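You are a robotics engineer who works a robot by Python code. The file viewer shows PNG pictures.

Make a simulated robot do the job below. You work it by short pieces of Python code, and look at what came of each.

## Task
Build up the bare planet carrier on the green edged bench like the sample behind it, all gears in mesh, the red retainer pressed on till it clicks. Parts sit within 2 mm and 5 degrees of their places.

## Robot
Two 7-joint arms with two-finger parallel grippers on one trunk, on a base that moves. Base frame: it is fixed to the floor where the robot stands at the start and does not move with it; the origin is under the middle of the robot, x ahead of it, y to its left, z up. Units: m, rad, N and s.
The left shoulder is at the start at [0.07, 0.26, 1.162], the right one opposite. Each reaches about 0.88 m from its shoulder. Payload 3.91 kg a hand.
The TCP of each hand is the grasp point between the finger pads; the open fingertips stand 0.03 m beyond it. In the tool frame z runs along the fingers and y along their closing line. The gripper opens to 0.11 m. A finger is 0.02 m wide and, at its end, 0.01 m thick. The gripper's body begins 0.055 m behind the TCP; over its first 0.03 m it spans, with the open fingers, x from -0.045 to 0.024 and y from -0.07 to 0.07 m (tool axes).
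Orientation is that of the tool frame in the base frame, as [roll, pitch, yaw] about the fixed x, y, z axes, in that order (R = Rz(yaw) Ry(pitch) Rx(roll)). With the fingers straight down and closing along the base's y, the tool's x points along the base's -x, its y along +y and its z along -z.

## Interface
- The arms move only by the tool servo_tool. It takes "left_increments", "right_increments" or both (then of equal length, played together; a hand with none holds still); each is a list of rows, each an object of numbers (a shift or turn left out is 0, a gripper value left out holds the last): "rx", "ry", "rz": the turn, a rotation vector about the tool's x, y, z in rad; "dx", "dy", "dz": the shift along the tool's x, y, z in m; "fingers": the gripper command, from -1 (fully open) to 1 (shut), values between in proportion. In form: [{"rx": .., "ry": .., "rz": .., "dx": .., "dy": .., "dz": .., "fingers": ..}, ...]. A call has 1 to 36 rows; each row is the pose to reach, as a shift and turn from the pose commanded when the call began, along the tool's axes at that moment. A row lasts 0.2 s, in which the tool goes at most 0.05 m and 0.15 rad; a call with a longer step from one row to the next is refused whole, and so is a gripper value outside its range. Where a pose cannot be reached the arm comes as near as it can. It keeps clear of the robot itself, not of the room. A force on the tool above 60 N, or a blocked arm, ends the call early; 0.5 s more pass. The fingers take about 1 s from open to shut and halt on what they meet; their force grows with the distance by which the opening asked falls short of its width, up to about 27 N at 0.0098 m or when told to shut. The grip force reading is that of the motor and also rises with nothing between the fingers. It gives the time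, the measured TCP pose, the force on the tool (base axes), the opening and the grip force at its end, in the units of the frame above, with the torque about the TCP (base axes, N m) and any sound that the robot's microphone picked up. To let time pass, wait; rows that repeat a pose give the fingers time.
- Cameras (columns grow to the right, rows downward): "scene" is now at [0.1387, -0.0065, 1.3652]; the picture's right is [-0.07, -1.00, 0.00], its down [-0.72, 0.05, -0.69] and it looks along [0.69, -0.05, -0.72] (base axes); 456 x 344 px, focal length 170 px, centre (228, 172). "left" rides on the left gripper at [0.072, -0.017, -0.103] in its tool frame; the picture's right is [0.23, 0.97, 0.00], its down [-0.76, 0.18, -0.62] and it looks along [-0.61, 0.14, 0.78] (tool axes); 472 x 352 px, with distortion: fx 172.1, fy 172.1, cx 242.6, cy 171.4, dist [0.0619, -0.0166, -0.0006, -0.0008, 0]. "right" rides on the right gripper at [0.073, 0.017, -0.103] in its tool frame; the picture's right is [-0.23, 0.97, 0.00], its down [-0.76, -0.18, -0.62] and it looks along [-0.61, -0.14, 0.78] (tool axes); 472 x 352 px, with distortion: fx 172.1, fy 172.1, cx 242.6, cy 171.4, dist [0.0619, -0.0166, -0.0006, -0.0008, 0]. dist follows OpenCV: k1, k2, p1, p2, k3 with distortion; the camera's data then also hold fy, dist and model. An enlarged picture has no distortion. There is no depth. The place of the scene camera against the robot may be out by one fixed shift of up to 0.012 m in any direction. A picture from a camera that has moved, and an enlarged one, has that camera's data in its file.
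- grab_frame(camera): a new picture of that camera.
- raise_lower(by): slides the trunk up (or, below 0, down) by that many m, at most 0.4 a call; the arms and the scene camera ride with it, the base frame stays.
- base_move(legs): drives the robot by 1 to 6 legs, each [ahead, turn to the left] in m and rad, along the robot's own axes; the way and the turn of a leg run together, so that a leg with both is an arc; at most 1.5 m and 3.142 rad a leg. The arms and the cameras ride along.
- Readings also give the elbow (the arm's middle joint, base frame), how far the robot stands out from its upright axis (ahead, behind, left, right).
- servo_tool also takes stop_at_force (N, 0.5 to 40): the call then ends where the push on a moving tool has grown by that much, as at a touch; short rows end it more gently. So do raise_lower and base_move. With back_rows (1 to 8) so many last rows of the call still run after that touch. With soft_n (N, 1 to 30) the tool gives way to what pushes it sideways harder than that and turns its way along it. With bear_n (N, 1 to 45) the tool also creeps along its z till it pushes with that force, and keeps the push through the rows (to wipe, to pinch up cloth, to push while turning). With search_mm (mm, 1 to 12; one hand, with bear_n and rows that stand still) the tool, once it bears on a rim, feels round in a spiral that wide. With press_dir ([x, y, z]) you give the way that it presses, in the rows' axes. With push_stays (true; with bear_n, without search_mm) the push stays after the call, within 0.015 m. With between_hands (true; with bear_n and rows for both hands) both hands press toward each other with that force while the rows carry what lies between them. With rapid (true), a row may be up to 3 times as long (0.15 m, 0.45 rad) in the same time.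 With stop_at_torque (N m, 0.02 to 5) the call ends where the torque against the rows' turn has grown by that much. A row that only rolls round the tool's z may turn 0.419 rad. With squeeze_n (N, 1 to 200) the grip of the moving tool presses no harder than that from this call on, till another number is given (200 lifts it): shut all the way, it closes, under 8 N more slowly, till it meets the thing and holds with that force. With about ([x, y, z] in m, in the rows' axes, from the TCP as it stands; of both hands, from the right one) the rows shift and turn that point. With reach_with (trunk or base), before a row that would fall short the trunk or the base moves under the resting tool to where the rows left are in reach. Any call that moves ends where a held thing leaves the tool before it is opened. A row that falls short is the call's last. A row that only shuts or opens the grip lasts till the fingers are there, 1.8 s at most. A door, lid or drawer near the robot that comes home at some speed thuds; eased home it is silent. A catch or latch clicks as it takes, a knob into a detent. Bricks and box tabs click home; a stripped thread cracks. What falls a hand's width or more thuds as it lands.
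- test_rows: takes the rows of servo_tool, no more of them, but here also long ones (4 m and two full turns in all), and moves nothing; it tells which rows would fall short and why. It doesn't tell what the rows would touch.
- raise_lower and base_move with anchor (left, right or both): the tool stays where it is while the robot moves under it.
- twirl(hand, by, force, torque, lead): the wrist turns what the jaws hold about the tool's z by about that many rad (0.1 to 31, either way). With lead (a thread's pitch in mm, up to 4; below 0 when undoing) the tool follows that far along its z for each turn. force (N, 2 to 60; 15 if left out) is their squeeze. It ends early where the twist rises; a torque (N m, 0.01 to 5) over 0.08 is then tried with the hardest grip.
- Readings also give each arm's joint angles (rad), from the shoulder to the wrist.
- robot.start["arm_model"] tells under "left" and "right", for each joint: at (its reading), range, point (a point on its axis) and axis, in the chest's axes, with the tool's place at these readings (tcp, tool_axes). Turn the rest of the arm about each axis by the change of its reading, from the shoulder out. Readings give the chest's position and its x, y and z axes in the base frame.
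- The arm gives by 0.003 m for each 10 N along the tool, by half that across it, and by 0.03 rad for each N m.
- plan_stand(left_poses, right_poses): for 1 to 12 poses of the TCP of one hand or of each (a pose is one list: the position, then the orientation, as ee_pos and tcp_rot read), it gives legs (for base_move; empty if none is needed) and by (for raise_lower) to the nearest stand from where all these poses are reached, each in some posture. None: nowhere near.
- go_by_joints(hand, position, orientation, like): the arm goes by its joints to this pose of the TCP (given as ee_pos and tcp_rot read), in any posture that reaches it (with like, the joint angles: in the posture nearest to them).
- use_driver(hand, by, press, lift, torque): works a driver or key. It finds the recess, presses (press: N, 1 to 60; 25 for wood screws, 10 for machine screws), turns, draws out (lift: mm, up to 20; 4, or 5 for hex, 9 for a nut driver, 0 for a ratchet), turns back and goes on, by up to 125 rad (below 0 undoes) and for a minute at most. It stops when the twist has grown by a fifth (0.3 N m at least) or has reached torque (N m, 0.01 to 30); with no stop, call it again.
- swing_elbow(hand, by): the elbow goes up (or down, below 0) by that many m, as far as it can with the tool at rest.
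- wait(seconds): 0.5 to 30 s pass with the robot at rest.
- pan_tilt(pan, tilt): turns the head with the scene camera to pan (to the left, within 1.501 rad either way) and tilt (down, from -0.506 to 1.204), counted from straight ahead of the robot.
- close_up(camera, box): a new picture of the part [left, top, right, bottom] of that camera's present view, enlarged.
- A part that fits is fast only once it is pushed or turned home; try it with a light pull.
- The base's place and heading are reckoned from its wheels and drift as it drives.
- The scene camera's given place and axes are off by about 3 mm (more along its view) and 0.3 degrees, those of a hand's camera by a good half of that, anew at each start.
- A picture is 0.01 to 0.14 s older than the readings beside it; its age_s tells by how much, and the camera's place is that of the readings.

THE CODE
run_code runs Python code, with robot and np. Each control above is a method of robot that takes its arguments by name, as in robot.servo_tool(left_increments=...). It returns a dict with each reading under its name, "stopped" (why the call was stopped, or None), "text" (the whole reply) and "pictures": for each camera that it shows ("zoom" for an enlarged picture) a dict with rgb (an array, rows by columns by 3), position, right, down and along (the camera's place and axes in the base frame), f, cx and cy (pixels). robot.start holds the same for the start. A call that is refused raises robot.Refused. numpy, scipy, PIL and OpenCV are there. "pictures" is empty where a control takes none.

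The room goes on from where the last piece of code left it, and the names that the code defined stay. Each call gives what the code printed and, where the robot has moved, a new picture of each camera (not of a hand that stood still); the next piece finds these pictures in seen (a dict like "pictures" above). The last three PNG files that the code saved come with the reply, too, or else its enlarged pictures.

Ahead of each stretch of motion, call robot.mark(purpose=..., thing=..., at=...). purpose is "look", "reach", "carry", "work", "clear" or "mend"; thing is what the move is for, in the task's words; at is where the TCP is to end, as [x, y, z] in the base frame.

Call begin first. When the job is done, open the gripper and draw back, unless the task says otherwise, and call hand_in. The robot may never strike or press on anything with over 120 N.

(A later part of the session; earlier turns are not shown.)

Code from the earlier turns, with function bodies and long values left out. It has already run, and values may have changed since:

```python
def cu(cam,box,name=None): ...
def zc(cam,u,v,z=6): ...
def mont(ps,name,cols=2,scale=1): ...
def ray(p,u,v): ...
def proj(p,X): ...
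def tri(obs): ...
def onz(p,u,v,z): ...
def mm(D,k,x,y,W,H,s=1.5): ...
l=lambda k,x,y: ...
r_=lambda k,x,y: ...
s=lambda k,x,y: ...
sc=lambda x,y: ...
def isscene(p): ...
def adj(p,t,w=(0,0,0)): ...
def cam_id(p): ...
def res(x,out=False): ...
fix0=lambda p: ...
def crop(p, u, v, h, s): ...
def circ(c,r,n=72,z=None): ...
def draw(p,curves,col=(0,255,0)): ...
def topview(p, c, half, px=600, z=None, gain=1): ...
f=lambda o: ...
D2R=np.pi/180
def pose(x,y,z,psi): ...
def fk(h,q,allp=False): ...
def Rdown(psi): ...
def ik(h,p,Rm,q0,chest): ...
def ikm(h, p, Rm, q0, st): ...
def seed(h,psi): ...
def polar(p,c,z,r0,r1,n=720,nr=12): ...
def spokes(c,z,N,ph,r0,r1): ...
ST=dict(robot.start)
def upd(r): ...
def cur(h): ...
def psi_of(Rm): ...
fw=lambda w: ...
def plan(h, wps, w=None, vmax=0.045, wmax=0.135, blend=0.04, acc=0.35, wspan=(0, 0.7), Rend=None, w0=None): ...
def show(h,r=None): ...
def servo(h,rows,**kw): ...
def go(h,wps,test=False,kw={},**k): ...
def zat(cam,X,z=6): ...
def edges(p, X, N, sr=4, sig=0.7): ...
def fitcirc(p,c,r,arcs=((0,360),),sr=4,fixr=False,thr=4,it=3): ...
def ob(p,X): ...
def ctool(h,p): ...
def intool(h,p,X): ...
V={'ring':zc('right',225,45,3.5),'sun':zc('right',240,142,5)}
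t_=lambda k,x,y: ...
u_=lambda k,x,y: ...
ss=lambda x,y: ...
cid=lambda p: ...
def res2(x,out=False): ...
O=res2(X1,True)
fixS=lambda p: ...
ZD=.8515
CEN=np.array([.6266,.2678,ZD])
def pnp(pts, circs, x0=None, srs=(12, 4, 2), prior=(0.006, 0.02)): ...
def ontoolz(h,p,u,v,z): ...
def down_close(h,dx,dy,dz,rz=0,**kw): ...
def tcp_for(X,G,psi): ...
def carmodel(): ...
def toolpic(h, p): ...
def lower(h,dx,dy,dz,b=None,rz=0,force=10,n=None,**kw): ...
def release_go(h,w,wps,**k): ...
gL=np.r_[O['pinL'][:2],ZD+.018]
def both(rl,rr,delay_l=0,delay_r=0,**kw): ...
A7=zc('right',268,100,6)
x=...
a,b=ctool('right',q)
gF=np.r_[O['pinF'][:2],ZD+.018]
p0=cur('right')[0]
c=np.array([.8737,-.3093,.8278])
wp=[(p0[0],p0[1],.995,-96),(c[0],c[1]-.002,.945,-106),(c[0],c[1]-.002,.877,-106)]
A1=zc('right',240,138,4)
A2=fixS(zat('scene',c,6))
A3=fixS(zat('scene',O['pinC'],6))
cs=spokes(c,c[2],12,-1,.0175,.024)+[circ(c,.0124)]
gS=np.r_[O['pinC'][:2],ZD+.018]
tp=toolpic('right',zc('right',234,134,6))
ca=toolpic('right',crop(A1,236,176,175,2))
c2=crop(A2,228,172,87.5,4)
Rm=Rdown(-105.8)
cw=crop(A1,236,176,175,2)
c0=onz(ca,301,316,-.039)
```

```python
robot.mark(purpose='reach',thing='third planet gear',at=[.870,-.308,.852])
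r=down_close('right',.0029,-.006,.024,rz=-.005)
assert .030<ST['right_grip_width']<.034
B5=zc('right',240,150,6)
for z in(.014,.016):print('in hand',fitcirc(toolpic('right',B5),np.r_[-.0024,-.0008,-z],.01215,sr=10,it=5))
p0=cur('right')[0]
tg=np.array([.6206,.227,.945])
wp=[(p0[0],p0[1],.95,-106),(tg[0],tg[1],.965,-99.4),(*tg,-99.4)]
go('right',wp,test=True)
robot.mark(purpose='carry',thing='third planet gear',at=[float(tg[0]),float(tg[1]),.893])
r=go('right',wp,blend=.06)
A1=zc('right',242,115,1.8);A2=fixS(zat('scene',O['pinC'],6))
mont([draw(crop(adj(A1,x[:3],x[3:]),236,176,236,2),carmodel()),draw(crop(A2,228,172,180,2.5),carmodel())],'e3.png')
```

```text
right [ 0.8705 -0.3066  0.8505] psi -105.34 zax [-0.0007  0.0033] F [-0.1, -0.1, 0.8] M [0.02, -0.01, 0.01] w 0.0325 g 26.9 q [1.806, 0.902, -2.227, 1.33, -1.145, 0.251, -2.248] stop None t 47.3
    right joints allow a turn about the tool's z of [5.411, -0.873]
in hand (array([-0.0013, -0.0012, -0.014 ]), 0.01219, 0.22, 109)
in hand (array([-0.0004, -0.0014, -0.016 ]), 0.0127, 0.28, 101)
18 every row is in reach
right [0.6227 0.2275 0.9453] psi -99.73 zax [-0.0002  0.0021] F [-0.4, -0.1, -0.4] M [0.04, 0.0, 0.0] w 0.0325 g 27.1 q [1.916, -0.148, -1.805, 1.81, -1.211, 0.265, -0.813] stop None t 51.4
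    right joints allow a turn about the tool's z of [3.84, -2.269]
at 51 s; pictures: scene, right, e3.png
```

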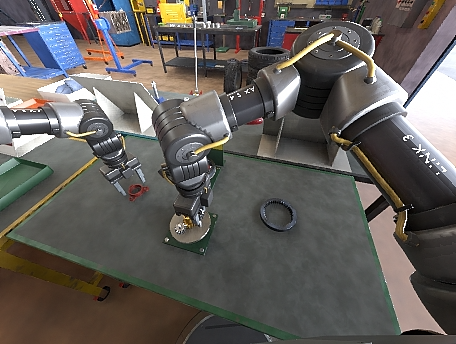

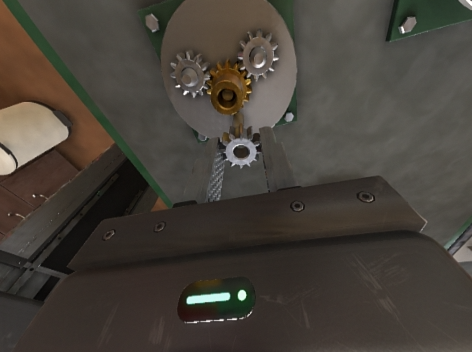

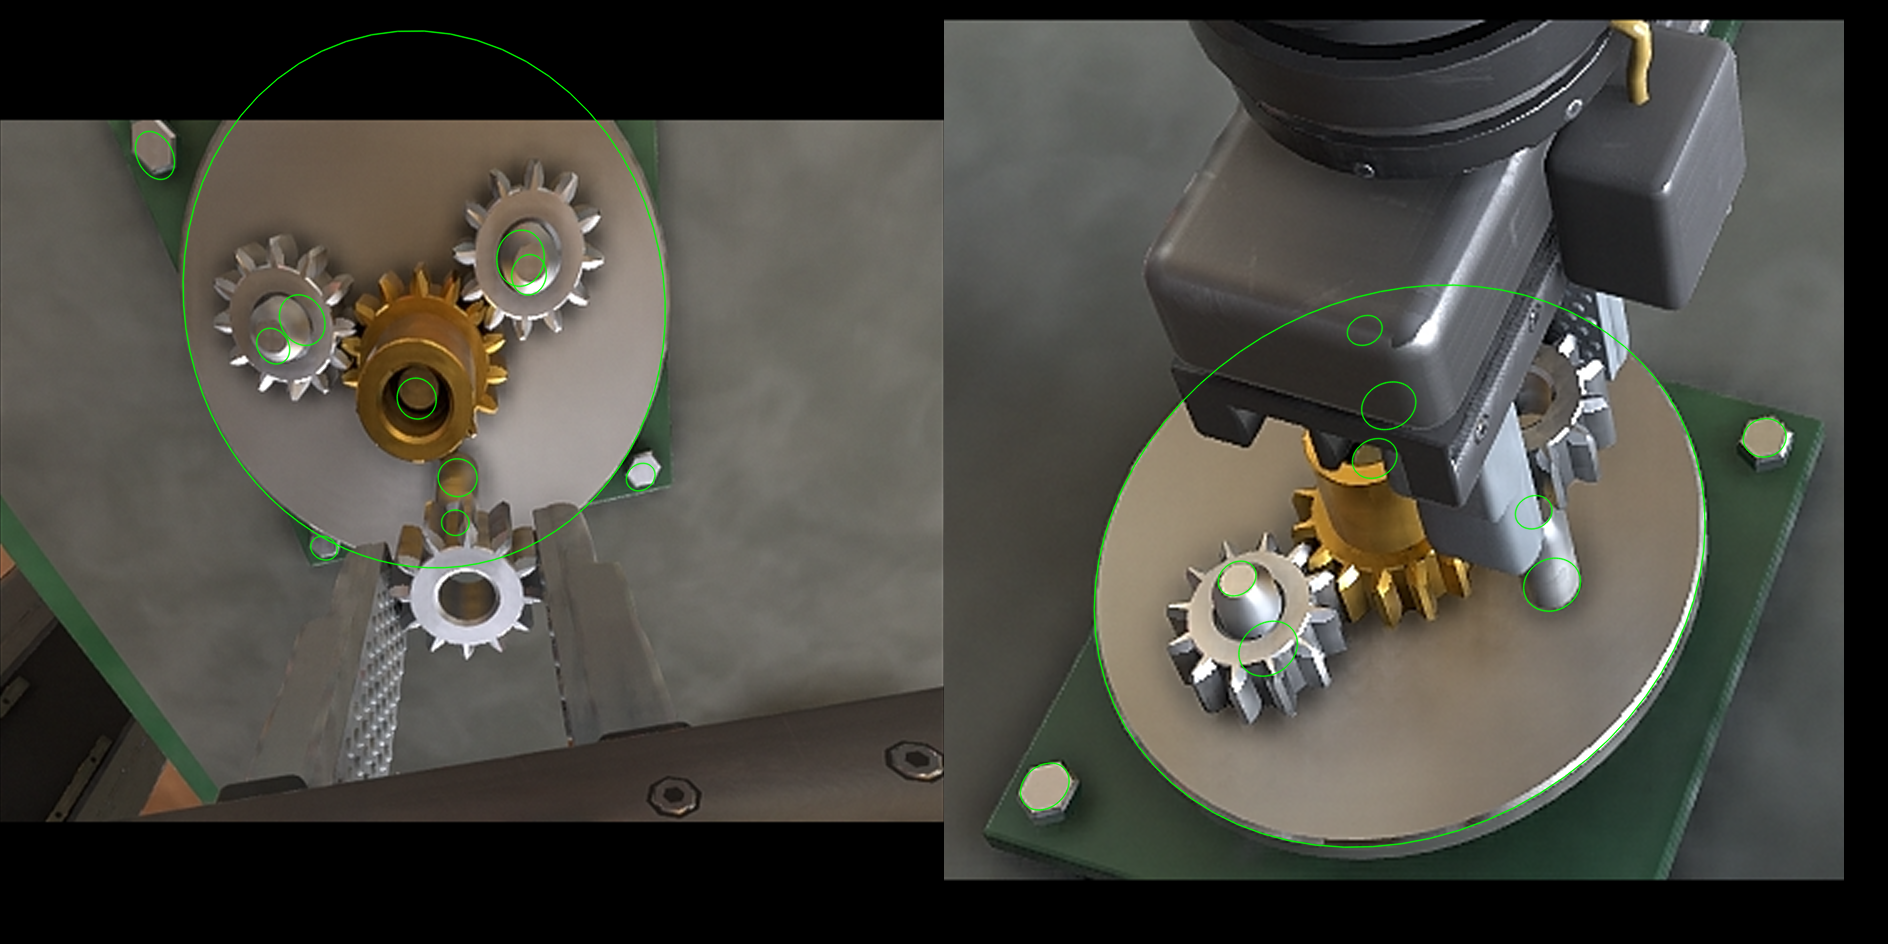

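```python
c1=crop(A1,236,176,236,2);A5=zc('right',228,75,2.5);B5=zc('right',240,145,6);A6=zc('right',224,75,4)
x=pnp([(c1,153,144,O['bFL']),(c1,645,471,O['bBR']),(c1,273,337,O['pinL']),(c1,531,266,O['pinF']),(c1,418,391,O['pinC'])],[(A5,CEN,.0648,((-60,230),)),(A6,O['pinL'],.0036,((0,360),)),(A6,O['pinF'],.0036,((0,360),))],srs=(3,2))
q=adj(B5,x[:3],x[3:]);a,b=ctool('right',q);print(a,b[:,2],psi_of(b))
o1=fitcirc(q,a+b@[.0013,-.0012,.014],.01215,sr=3);print(o1,fitcirc(q,o1[0],.0073,sr=2))
o2=fitcirc(A2,o1[0],.0122,sr=3,arcs=((-150,0),),fixr=True);print(o2)
g,e=tri([ob(q,o1[0]),ob(A2,o2[0])]);G2=b.T@(g-a);print(g,e,G2)
for GG in(G2,b.T@(o1[0]-a)):print('move in tool',b.T@(O['pinR']-(a+b@(GG+[0,0,.018]))))
cs=[circ(g,.01215),circ(g,.0073)]+spokes(g,g[2],12,5.6,.017,.022)
mont([draw(topview(q,g,.025,600),cs),draw(topview(A2,g,.025,600),cs),draw(topview(adj(A6,x[:3],x[3:]),gS,.055,600,gain=1.4),spokes(gL,gL[2],12,5.6,.0175,.022)+spokes(gF,gL[2],12,5.6,.0175,.022)+spokes(gS,gL[2],15,20.6,.021,.026)),draw(crop(q,236,176,176,1.7),carmodel())],'e2.png')
```

```text
pnp [ 0.0023  0.0014 -0.0066  0.0017 -0.0002 -0.0028] pt res [-2.8 -0.2 -1.2  0.3 -2.5 -0.1  0.9 -4.  -1.  -0.9] edges 133 rms 0.72
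[0.6247 0.231  0.9375] [-0.0005  0.0027 -1.    ] -99.84480801141925
(array([0.6237, 0.2324, 0.9235]), 0.01223, 0.25, 112) (array([0.6237, 0.2326, 0.9235]), 0.00732, 0.02, 118)
(array([0.6242, 0.2328, 0.9235]), 0.0122, 0.23, 49)
[0.6239 0.2327 0.924 ] [np.float64(0.1), np.float64(0.1)] [ 0.0015 -0.001   0.0135]
move in tool [ 0.0006 -0.003   0.0229]
move in tool [ 0.0008 -0.0029  0.0224]
at 51 s; pictures: e2.png
```

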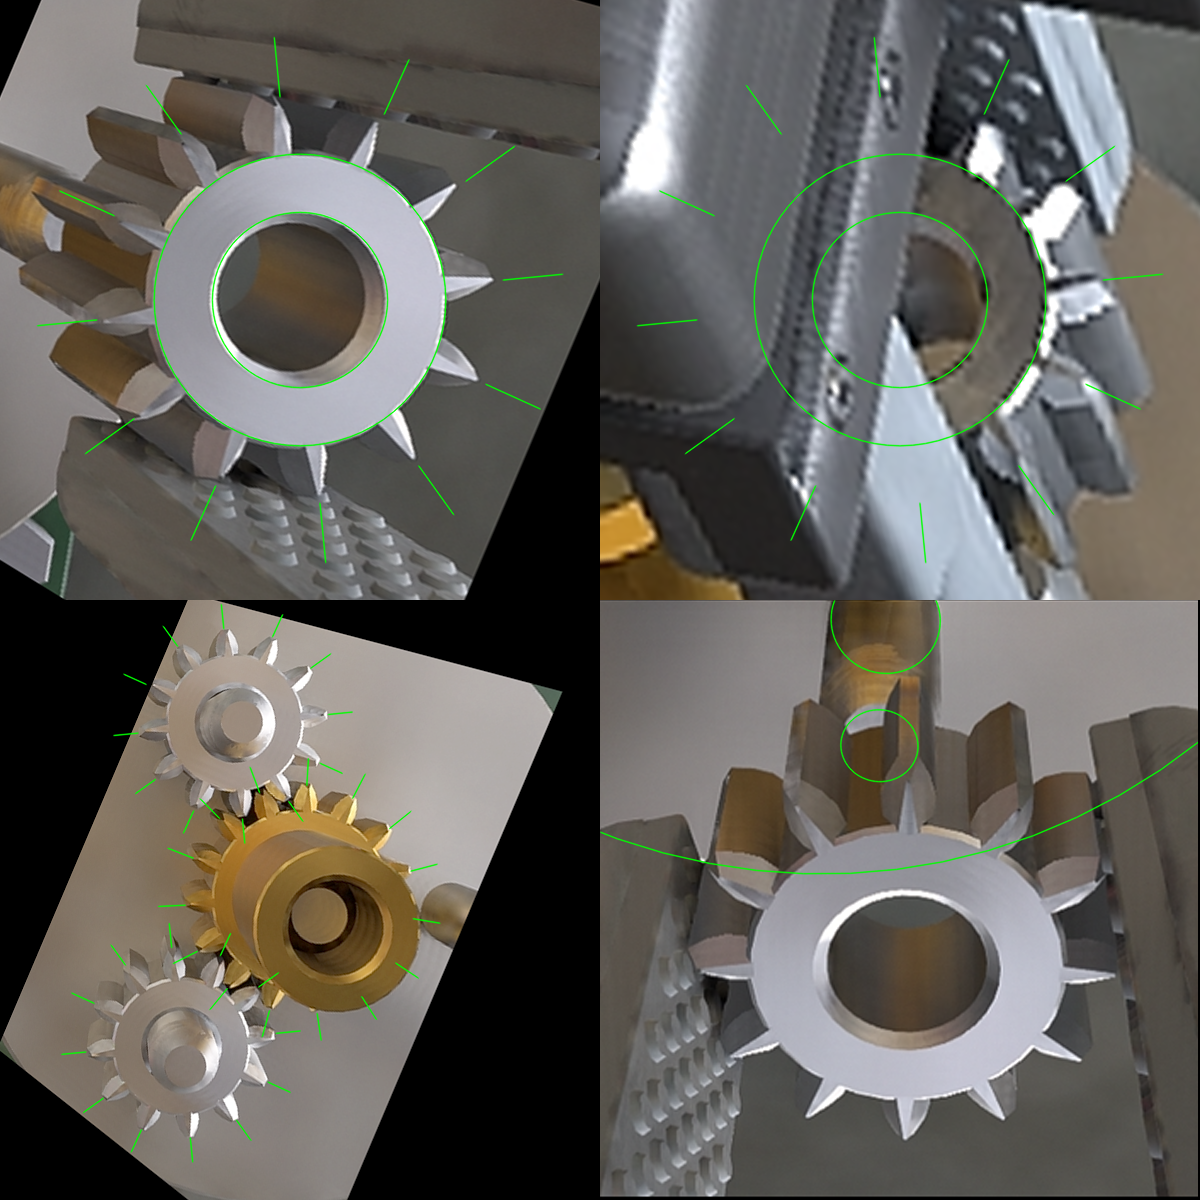

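```python
r=lower('right',.001,-.0032,.0552,b,rz=-.003,n=12)
A1=zc('right',232,125,2.5);A2=fixS(zat('scene',O['pinC'],6))
gR=np.r_[O['pinR'][:2],ZD+.018]
Tg=fixS(zc('scene',278,213))
o=fitcirc(Tg,np.array([.7107,-.0235,.8278]),.0625,sr=3);print(o);RC=o[0]
mont([crop(A1,236,176,236,1.6),draw(crop(A2,228,172,150,2.5),[circ(gR,.0122)])],'e2.png')
Vr=V['ring'];o=fitcirc(Vr,RC,.0625,sr=25,it=8,arcs=((-150,30),));print(o)
mont([draw(topview(Tg,RC,.07,900,gain=1.6),[circ(RC,.0625),circ(RC,.0625,z=.8098)]),topview(Vr,o[0],.07,900,gain=1.6)],'e3.png')
RC2=o[0]
```

```text
right [0.62   0.2305 0.8922] psi -99.27 zax [0.0009 0.0019] F [3.4, 0.1, 1.6] M [0.01, -0.03, 0.0] w 0.0325 g 27.4 q [1.817, -0.176, -1.876, 1.791, -1.178, 0.159, -0.826] stop stopped in row 12 (right hand): the force on the tool changed by as much as was asked; the commanded pose now lies on the row's line, as far along as the tool got t 54.6
    right joints allow a turn about the tool's z of [3.84, -2.269]
    stopped in row 12 (right hand) the force on the tool changed by as much as was asked; the commanded pose now lies on the row's line, as far along as the tool got
(array([ 0.7114, -0.0238,  0.8278]), 0.06267, 0.24, 119)
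(array([ 0.7064, -0.0231,  0.8278]), 0.06402, 0.32, 60)
at 55 s; pictures: scene, right, e2.png, e3.png
```

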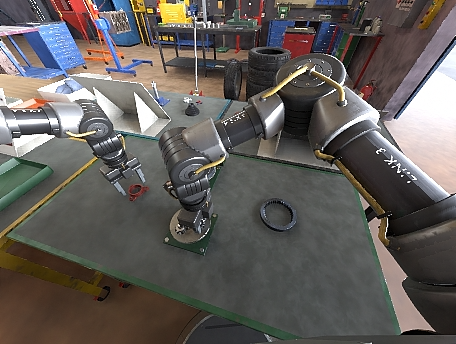

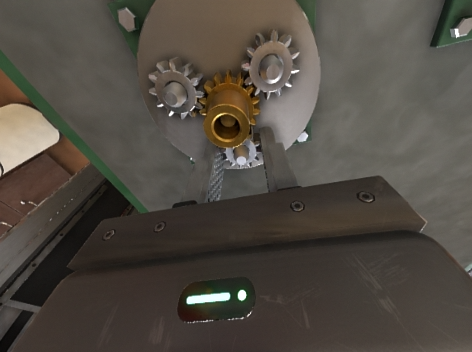

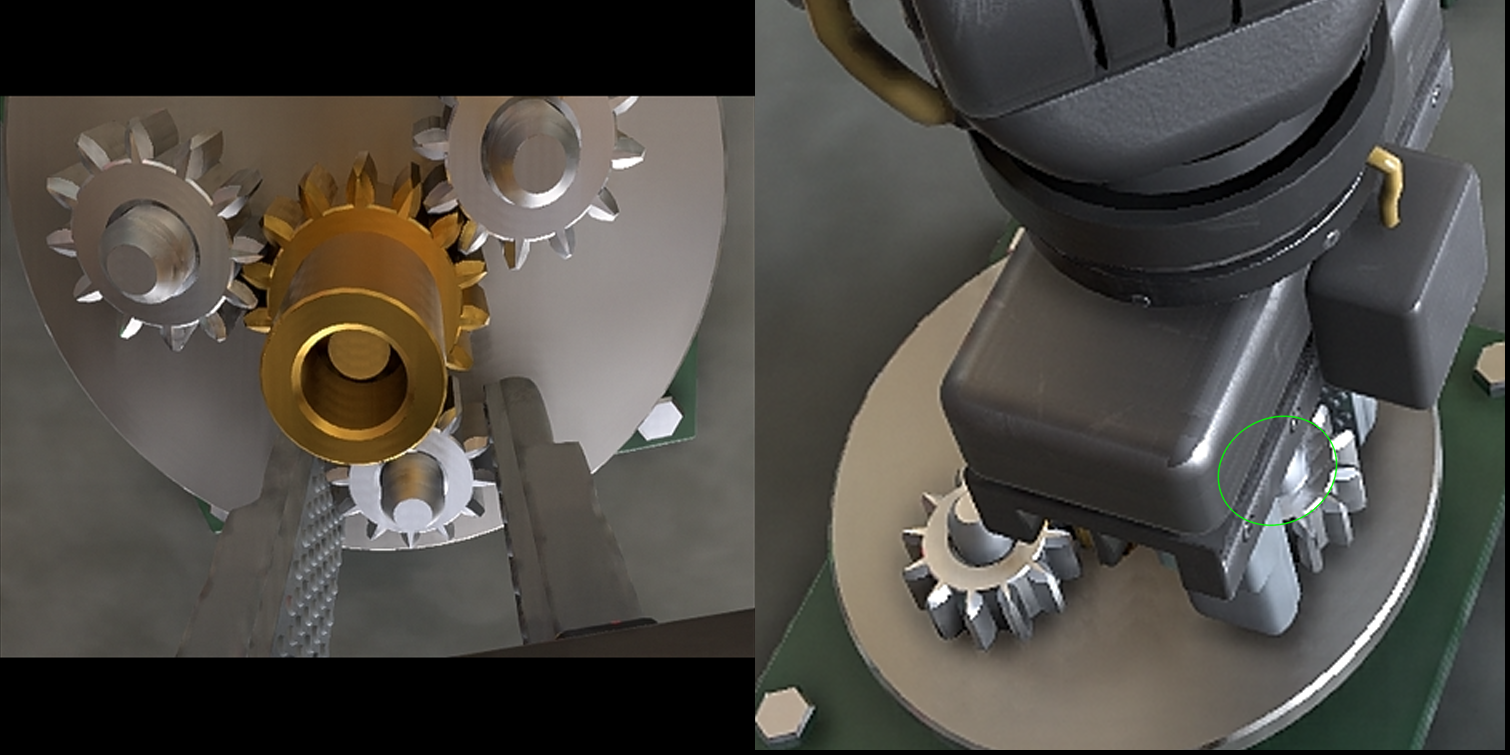

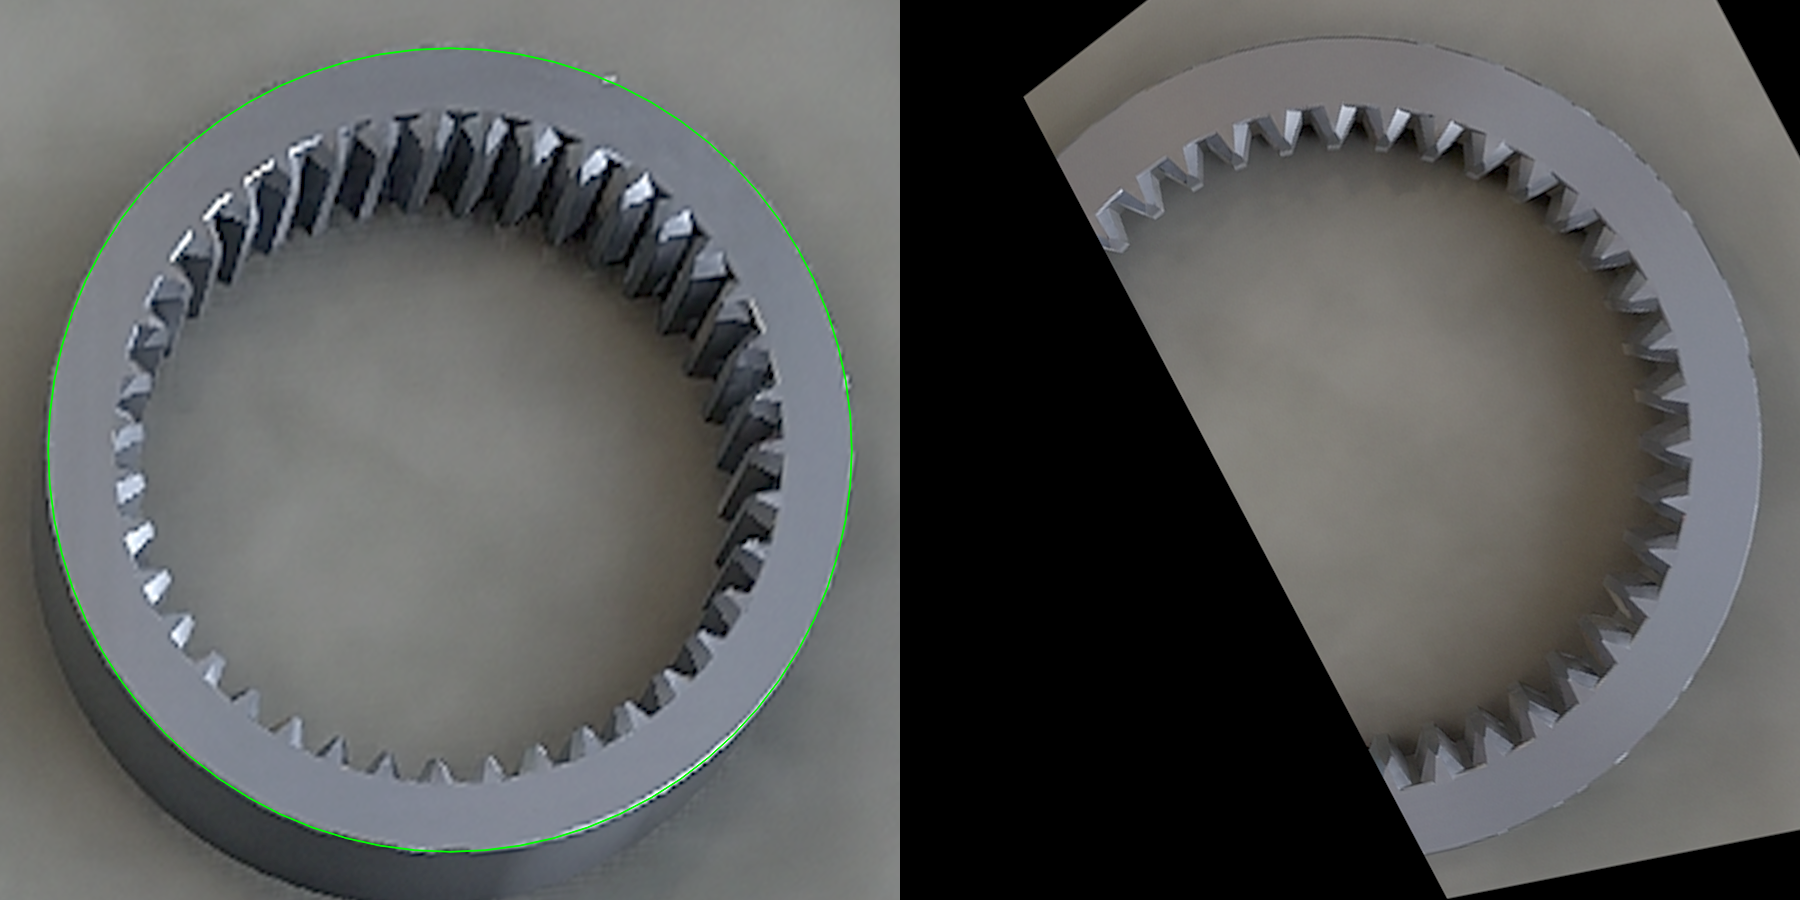

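```python
p0=cur('right')[0];al=-34.6*D2R
c=RC+.0545*np.array([np.cos(al),np.sin(al),0]);print(c)
wp=[(p0[0],p0[1],.985,-99.4),(c[0]-.002,c[1],.94,-124.6),(c[0]-.002,c[1],.872,-124.6)]
go('right',wp,test=True)
robot.mark(purpose='clear',thing='third planet gear',at=[float(v) for v in p0])
r=servo('right',[dict(fingers=fw(.042))])
robot.mark(purpose='reach',thing='ring gear',at=[float(c[0]-.002),float(c[1]),.848])
r=go('right',wp)
A1=zc('right',195,140,2.5);A2=fixS(zat('scene',RC,6));A3=fixS(zat('scene',O['pinC'],6))
cs=spokes(RC,RC[2],39,2.3,.047,.056)+[circ(RC,.0626)]
gm=spokes(gL,gL[2],12,5.6,.0175,.022)+spokes(gF,gL[2],12,5.6,.0175,.022)+spokes(gR,gL[2],12,5.6,.0175,.022)
mont([draw(crop(adj(A1,[.002,0,-.007]),236,176,236,1.7),cs),draw(crop(A2,228,172,160,2.5),cs),draw(topview(A3,gS,.07,800),gm)],'e2.png')
```

```text
[ 0.7563 -0.0547  0.8278]
13 every row is in reach
right [0.6187 0.23   0.893 ] psi -99.27 zax [0.0009 0.0019] F [-0.4, -0.7, 0.3] M [0.03, -0.02, 0.02] w 0.0421 g 0.0 q [1.815, -0.178, -1.876, 1.792, -1.178, 0.157, -0.824] stop None t 55.1
    left_mean force [-0.12, -0.03, -0.09]
    right_mean force [1.03, 0.01, 0.74]
    right joints allow a turn about the tool's z of [3.84, -2.269]
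right [ 0.7521 -0.0562  0.8742] psi -124.71 zax [ 0.0031 -0.007 ] F [0.1, 0.1, -0.6] M [-0.02, 0.04, 0.0] w 0.0421 g 0.1 q [1.829, 0.586, -2.077, 1.993, -1.164, 0.049, -0.981] stop None t 58.1
    right joints allow a turn about the tool's z of [4.014, -2.094]
at 58 s; pictures: scene, right, e2.png
```

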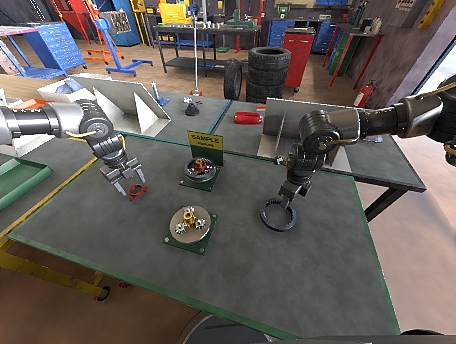

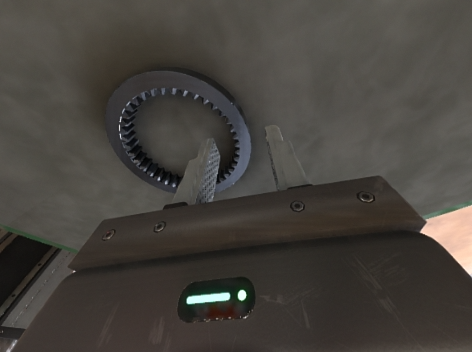

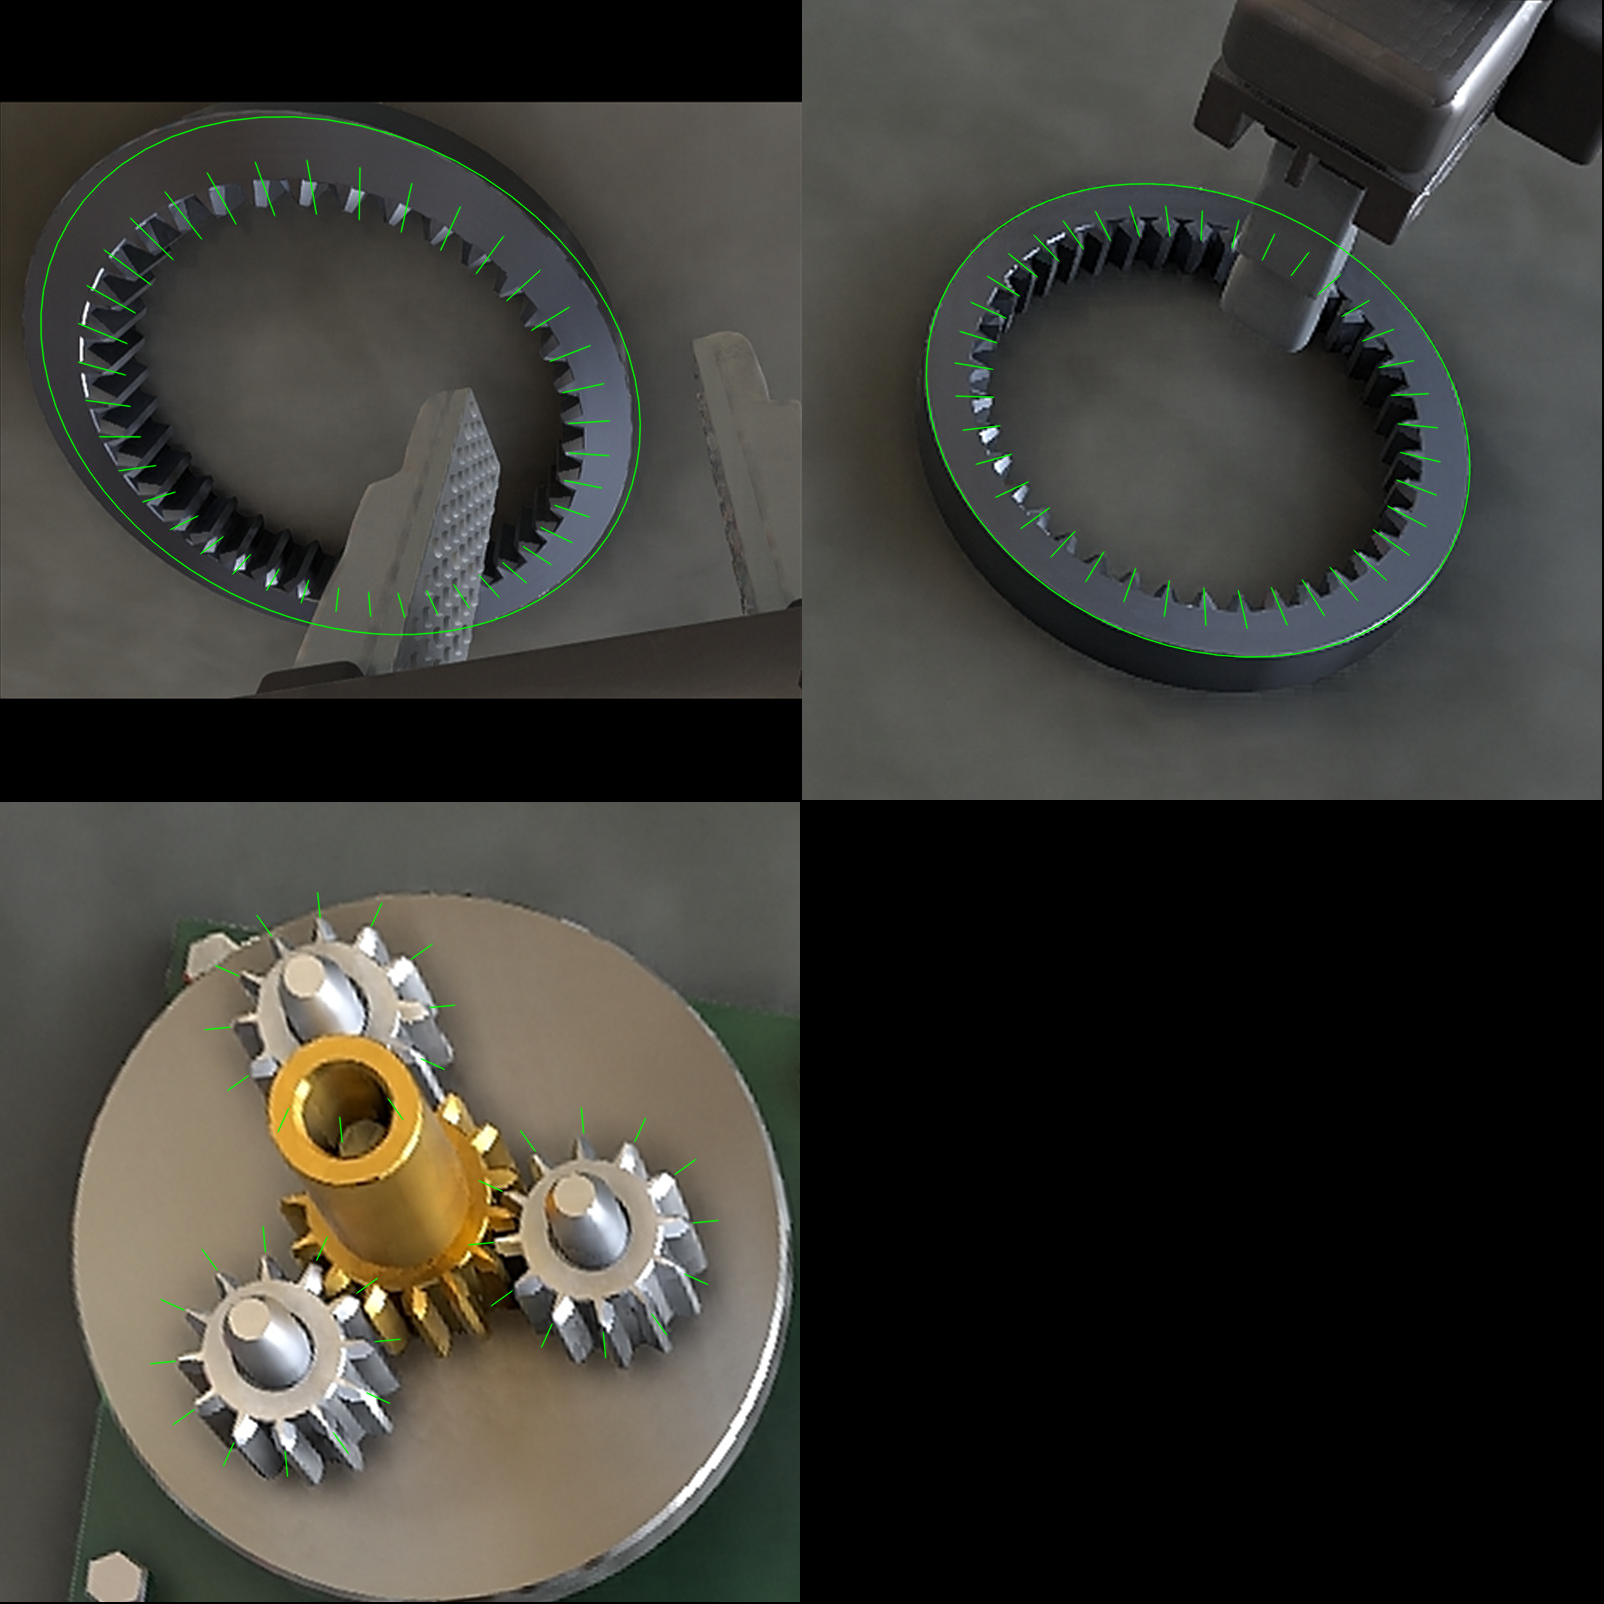

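```python
A1=zc('right',178,130,2.2)
def bright(p,g=2.):
    q=dict(p);q['rgb']=np.clip(p['rgb'].astype(float)*g,0,255).astype(np.uint8);return q
x=pnp([],[(bright(A1),RC,.0626,((0,170),(-110,-30)))],x0=[.004,-.001,-.008,0,0,0],srs=(8,4,2,2),prior=(.006,.002))
q=adj(bright(A1),x[:3],x[3:]);a,b=ctool('right',q);print(a,b[:,2],psi_of(b),'ring centre in tool',b.T@(RC-a),'grip pt',b.T@(c-a))
c2=crop(A2,228,172,160,2.5)
ft=[np.array([a+b@[.0024+sx*.01,-.0008-.021-t,.028] for sx,t in((-1,0),(1,0),(1,.01),(-1,.01),(-1,0))])]
mont([draw(topview(q,RC,.07,800),cs),draw(c2,ft)],'e2.png')
```

```text
pnp [ 0.0023 -0.0023 -0.0088  0.0008 -0.0002  0.    ] pt res [] edges 84 rms 0.41
[ 0.7551 -0.0577  0.8642] [ 0.0048 -0.0077 -1.    ] -124.74972028966394 ring centre in tool [ 0.0031 -0.0555  0.0359] grip pt [ 0.0032 -0.001   0.0364]
at 58 s; pictures: e2.png
```

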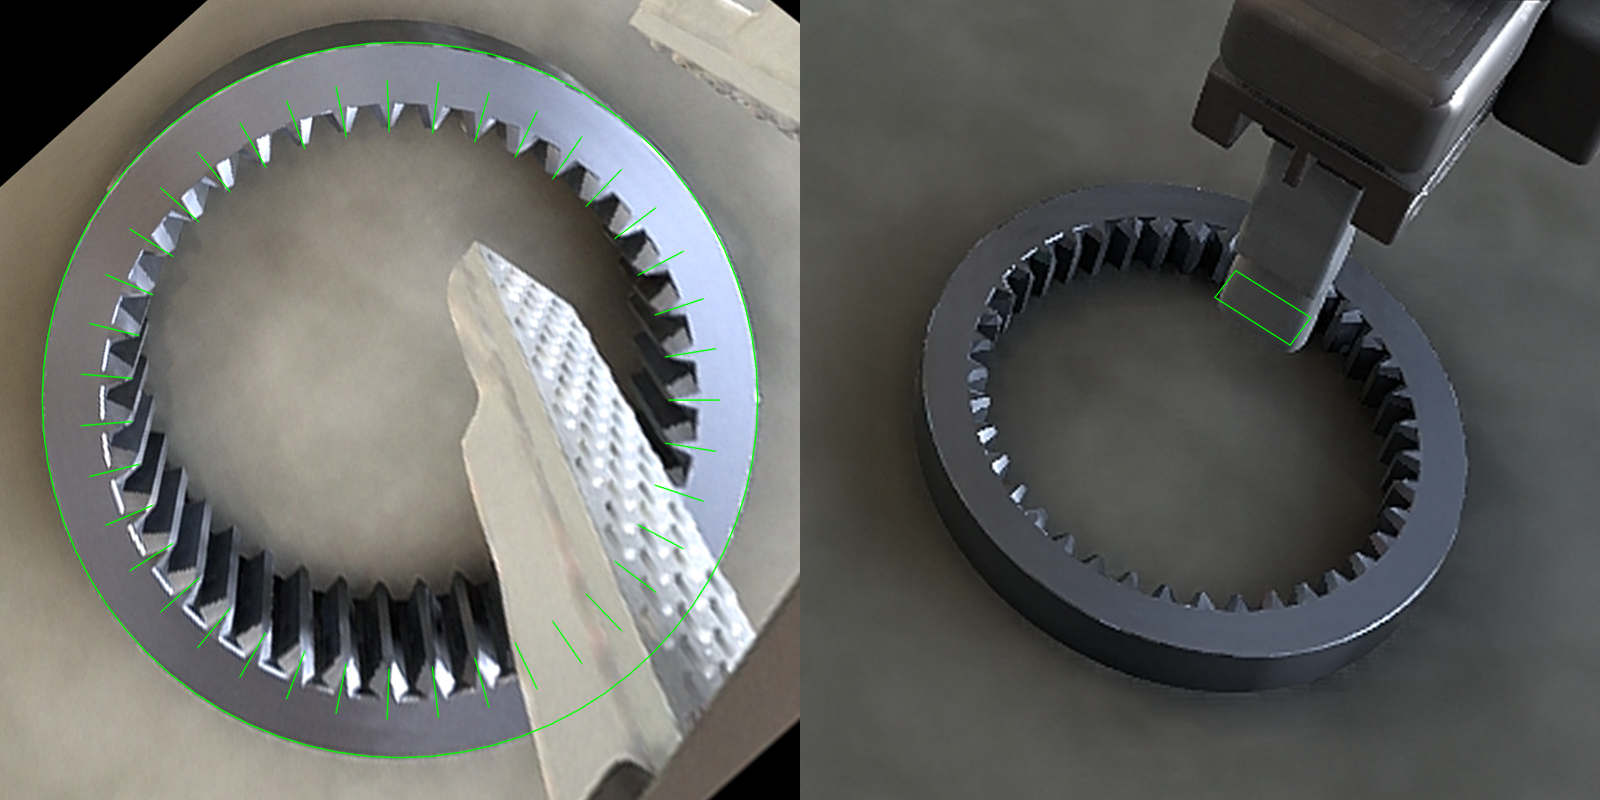

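```python
rows=[dict(dx=.0007,dy=0.,dz=.007,rx=.005),dict(dx=.001,dy=0.,dz=.017,rx=.008),dict(dx=.001,dy=0.,dz=.0225,rx=.008),dict(dx=.001,dy=0.,dz=.0225,rx=.008,fingers=1)]
r=servo('right',rows)
B1=zc('right',170,140,2)
assert .012<ST['right_grip_width']<.018
robot.mark(purpose='carry',thing='ring gear',at=[.670,.233,.893])
r=servo('right',[dict(dz=-.004),dict(dz=-.012),dict(dz=-.024),dict(dz=-.03)])
B2=zc('right',170,140,2);B3=fixS(zat('scene',RC+[0,0,.03],6))
mont([bright(B1),bright(B2),bright(B3,1.5)],'e2.png',2,1.6)
```

```text
right [ 0.7542 -0.0564  0.85  ] psi -124.71 zax [-0.0074 -0.0009] F [-0.8, -0.3, 0.2] M [-0.01, -0.05, 0.05] w 0.016 g 27.0 q [1.78, 0.585, -2.087, 1.96, -1.138, 0.021, -1.011] stop None t 59.8
    right joints allow a turn about the tool's z of [4.014, -2.094]
right [ 0.7558 -0.0552  0.88  ] psi -124.77 zax [-0.0018 -0.0036] F [-0.5, 0.1, -6.4] M [-0.19, -0.32, -0.03] w 0.016 g 27.1 q [1.838, 0.593, -2.059, 1.99, -1.178, 0.068, -0.988] stop None t 61.1
    right joints allow a turn about the tool's z of [4.014, -2.094]
at 61 s; pictures: scene, right, e2.png
```

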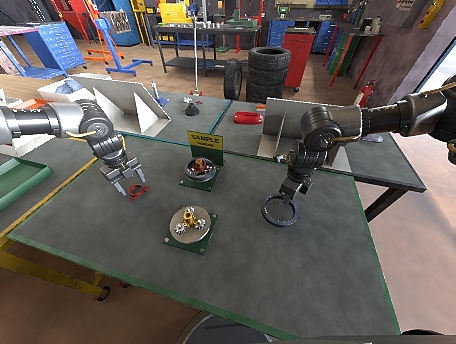

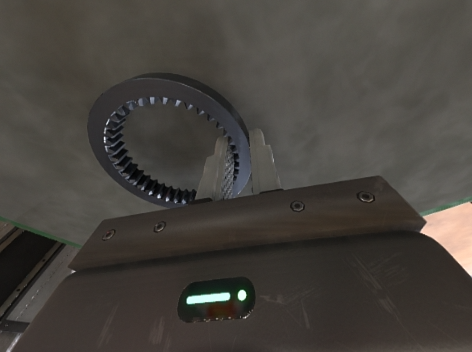

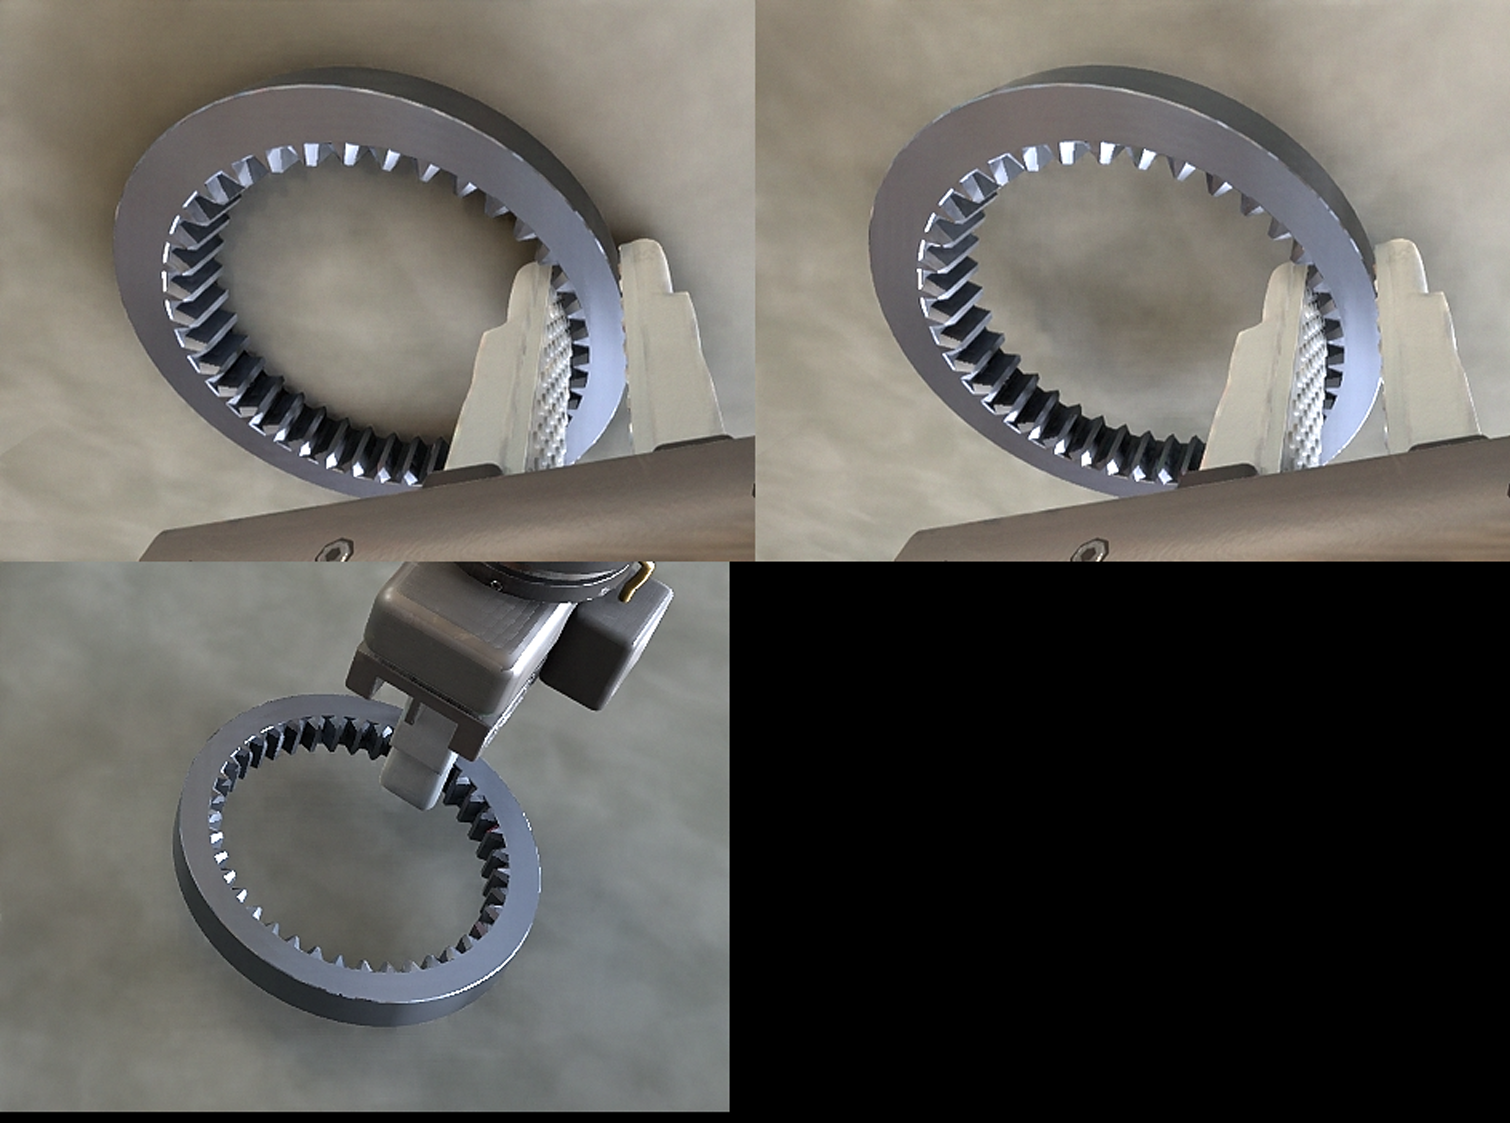

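```python
p0=cur('right')[0]
tg=np.array([.670,.2333,.925])
wp=[(p0[0]-.01,p0[1]+.03,.965,-124.8),(tg[0],tg[1],.965,-124.8),(*tg,-124.8)]
go('right',wp,test=True,vmax=.035,acc=.25,blend=.05)
r=go('right',wp,vmax=.035,acc=.25,blend=.05)
A1=zc('right',180,125,1.8);A2=fixS(zat('scene',O['pinC'],5.5))
mont([draw(crop(adj(bright(A1,1.3),[.0023,.0014,-.0066]),236,176,236,2),carmodel()),draw(crop(A2,228,172,180,2.5),carmodel())],'e3.png')
```

```text
15 every row is in reach
right [0.6699 0.2339 0.9258] psi -124.71 zax [-0.0038 -0.001 ] F [-0.3, 0.9, -6.5] M [-0.26, -0.29, -0.02] w 0.016 g 26.8 q [1.897, -0.15, -1.909, 1.651, -1.157, 0.297, -0.538] stop None t 65.1
    right joints allow a turn about the tool's z of [3.491, -2.618]
at 65 s; pictures: scene, right, e3.png
```

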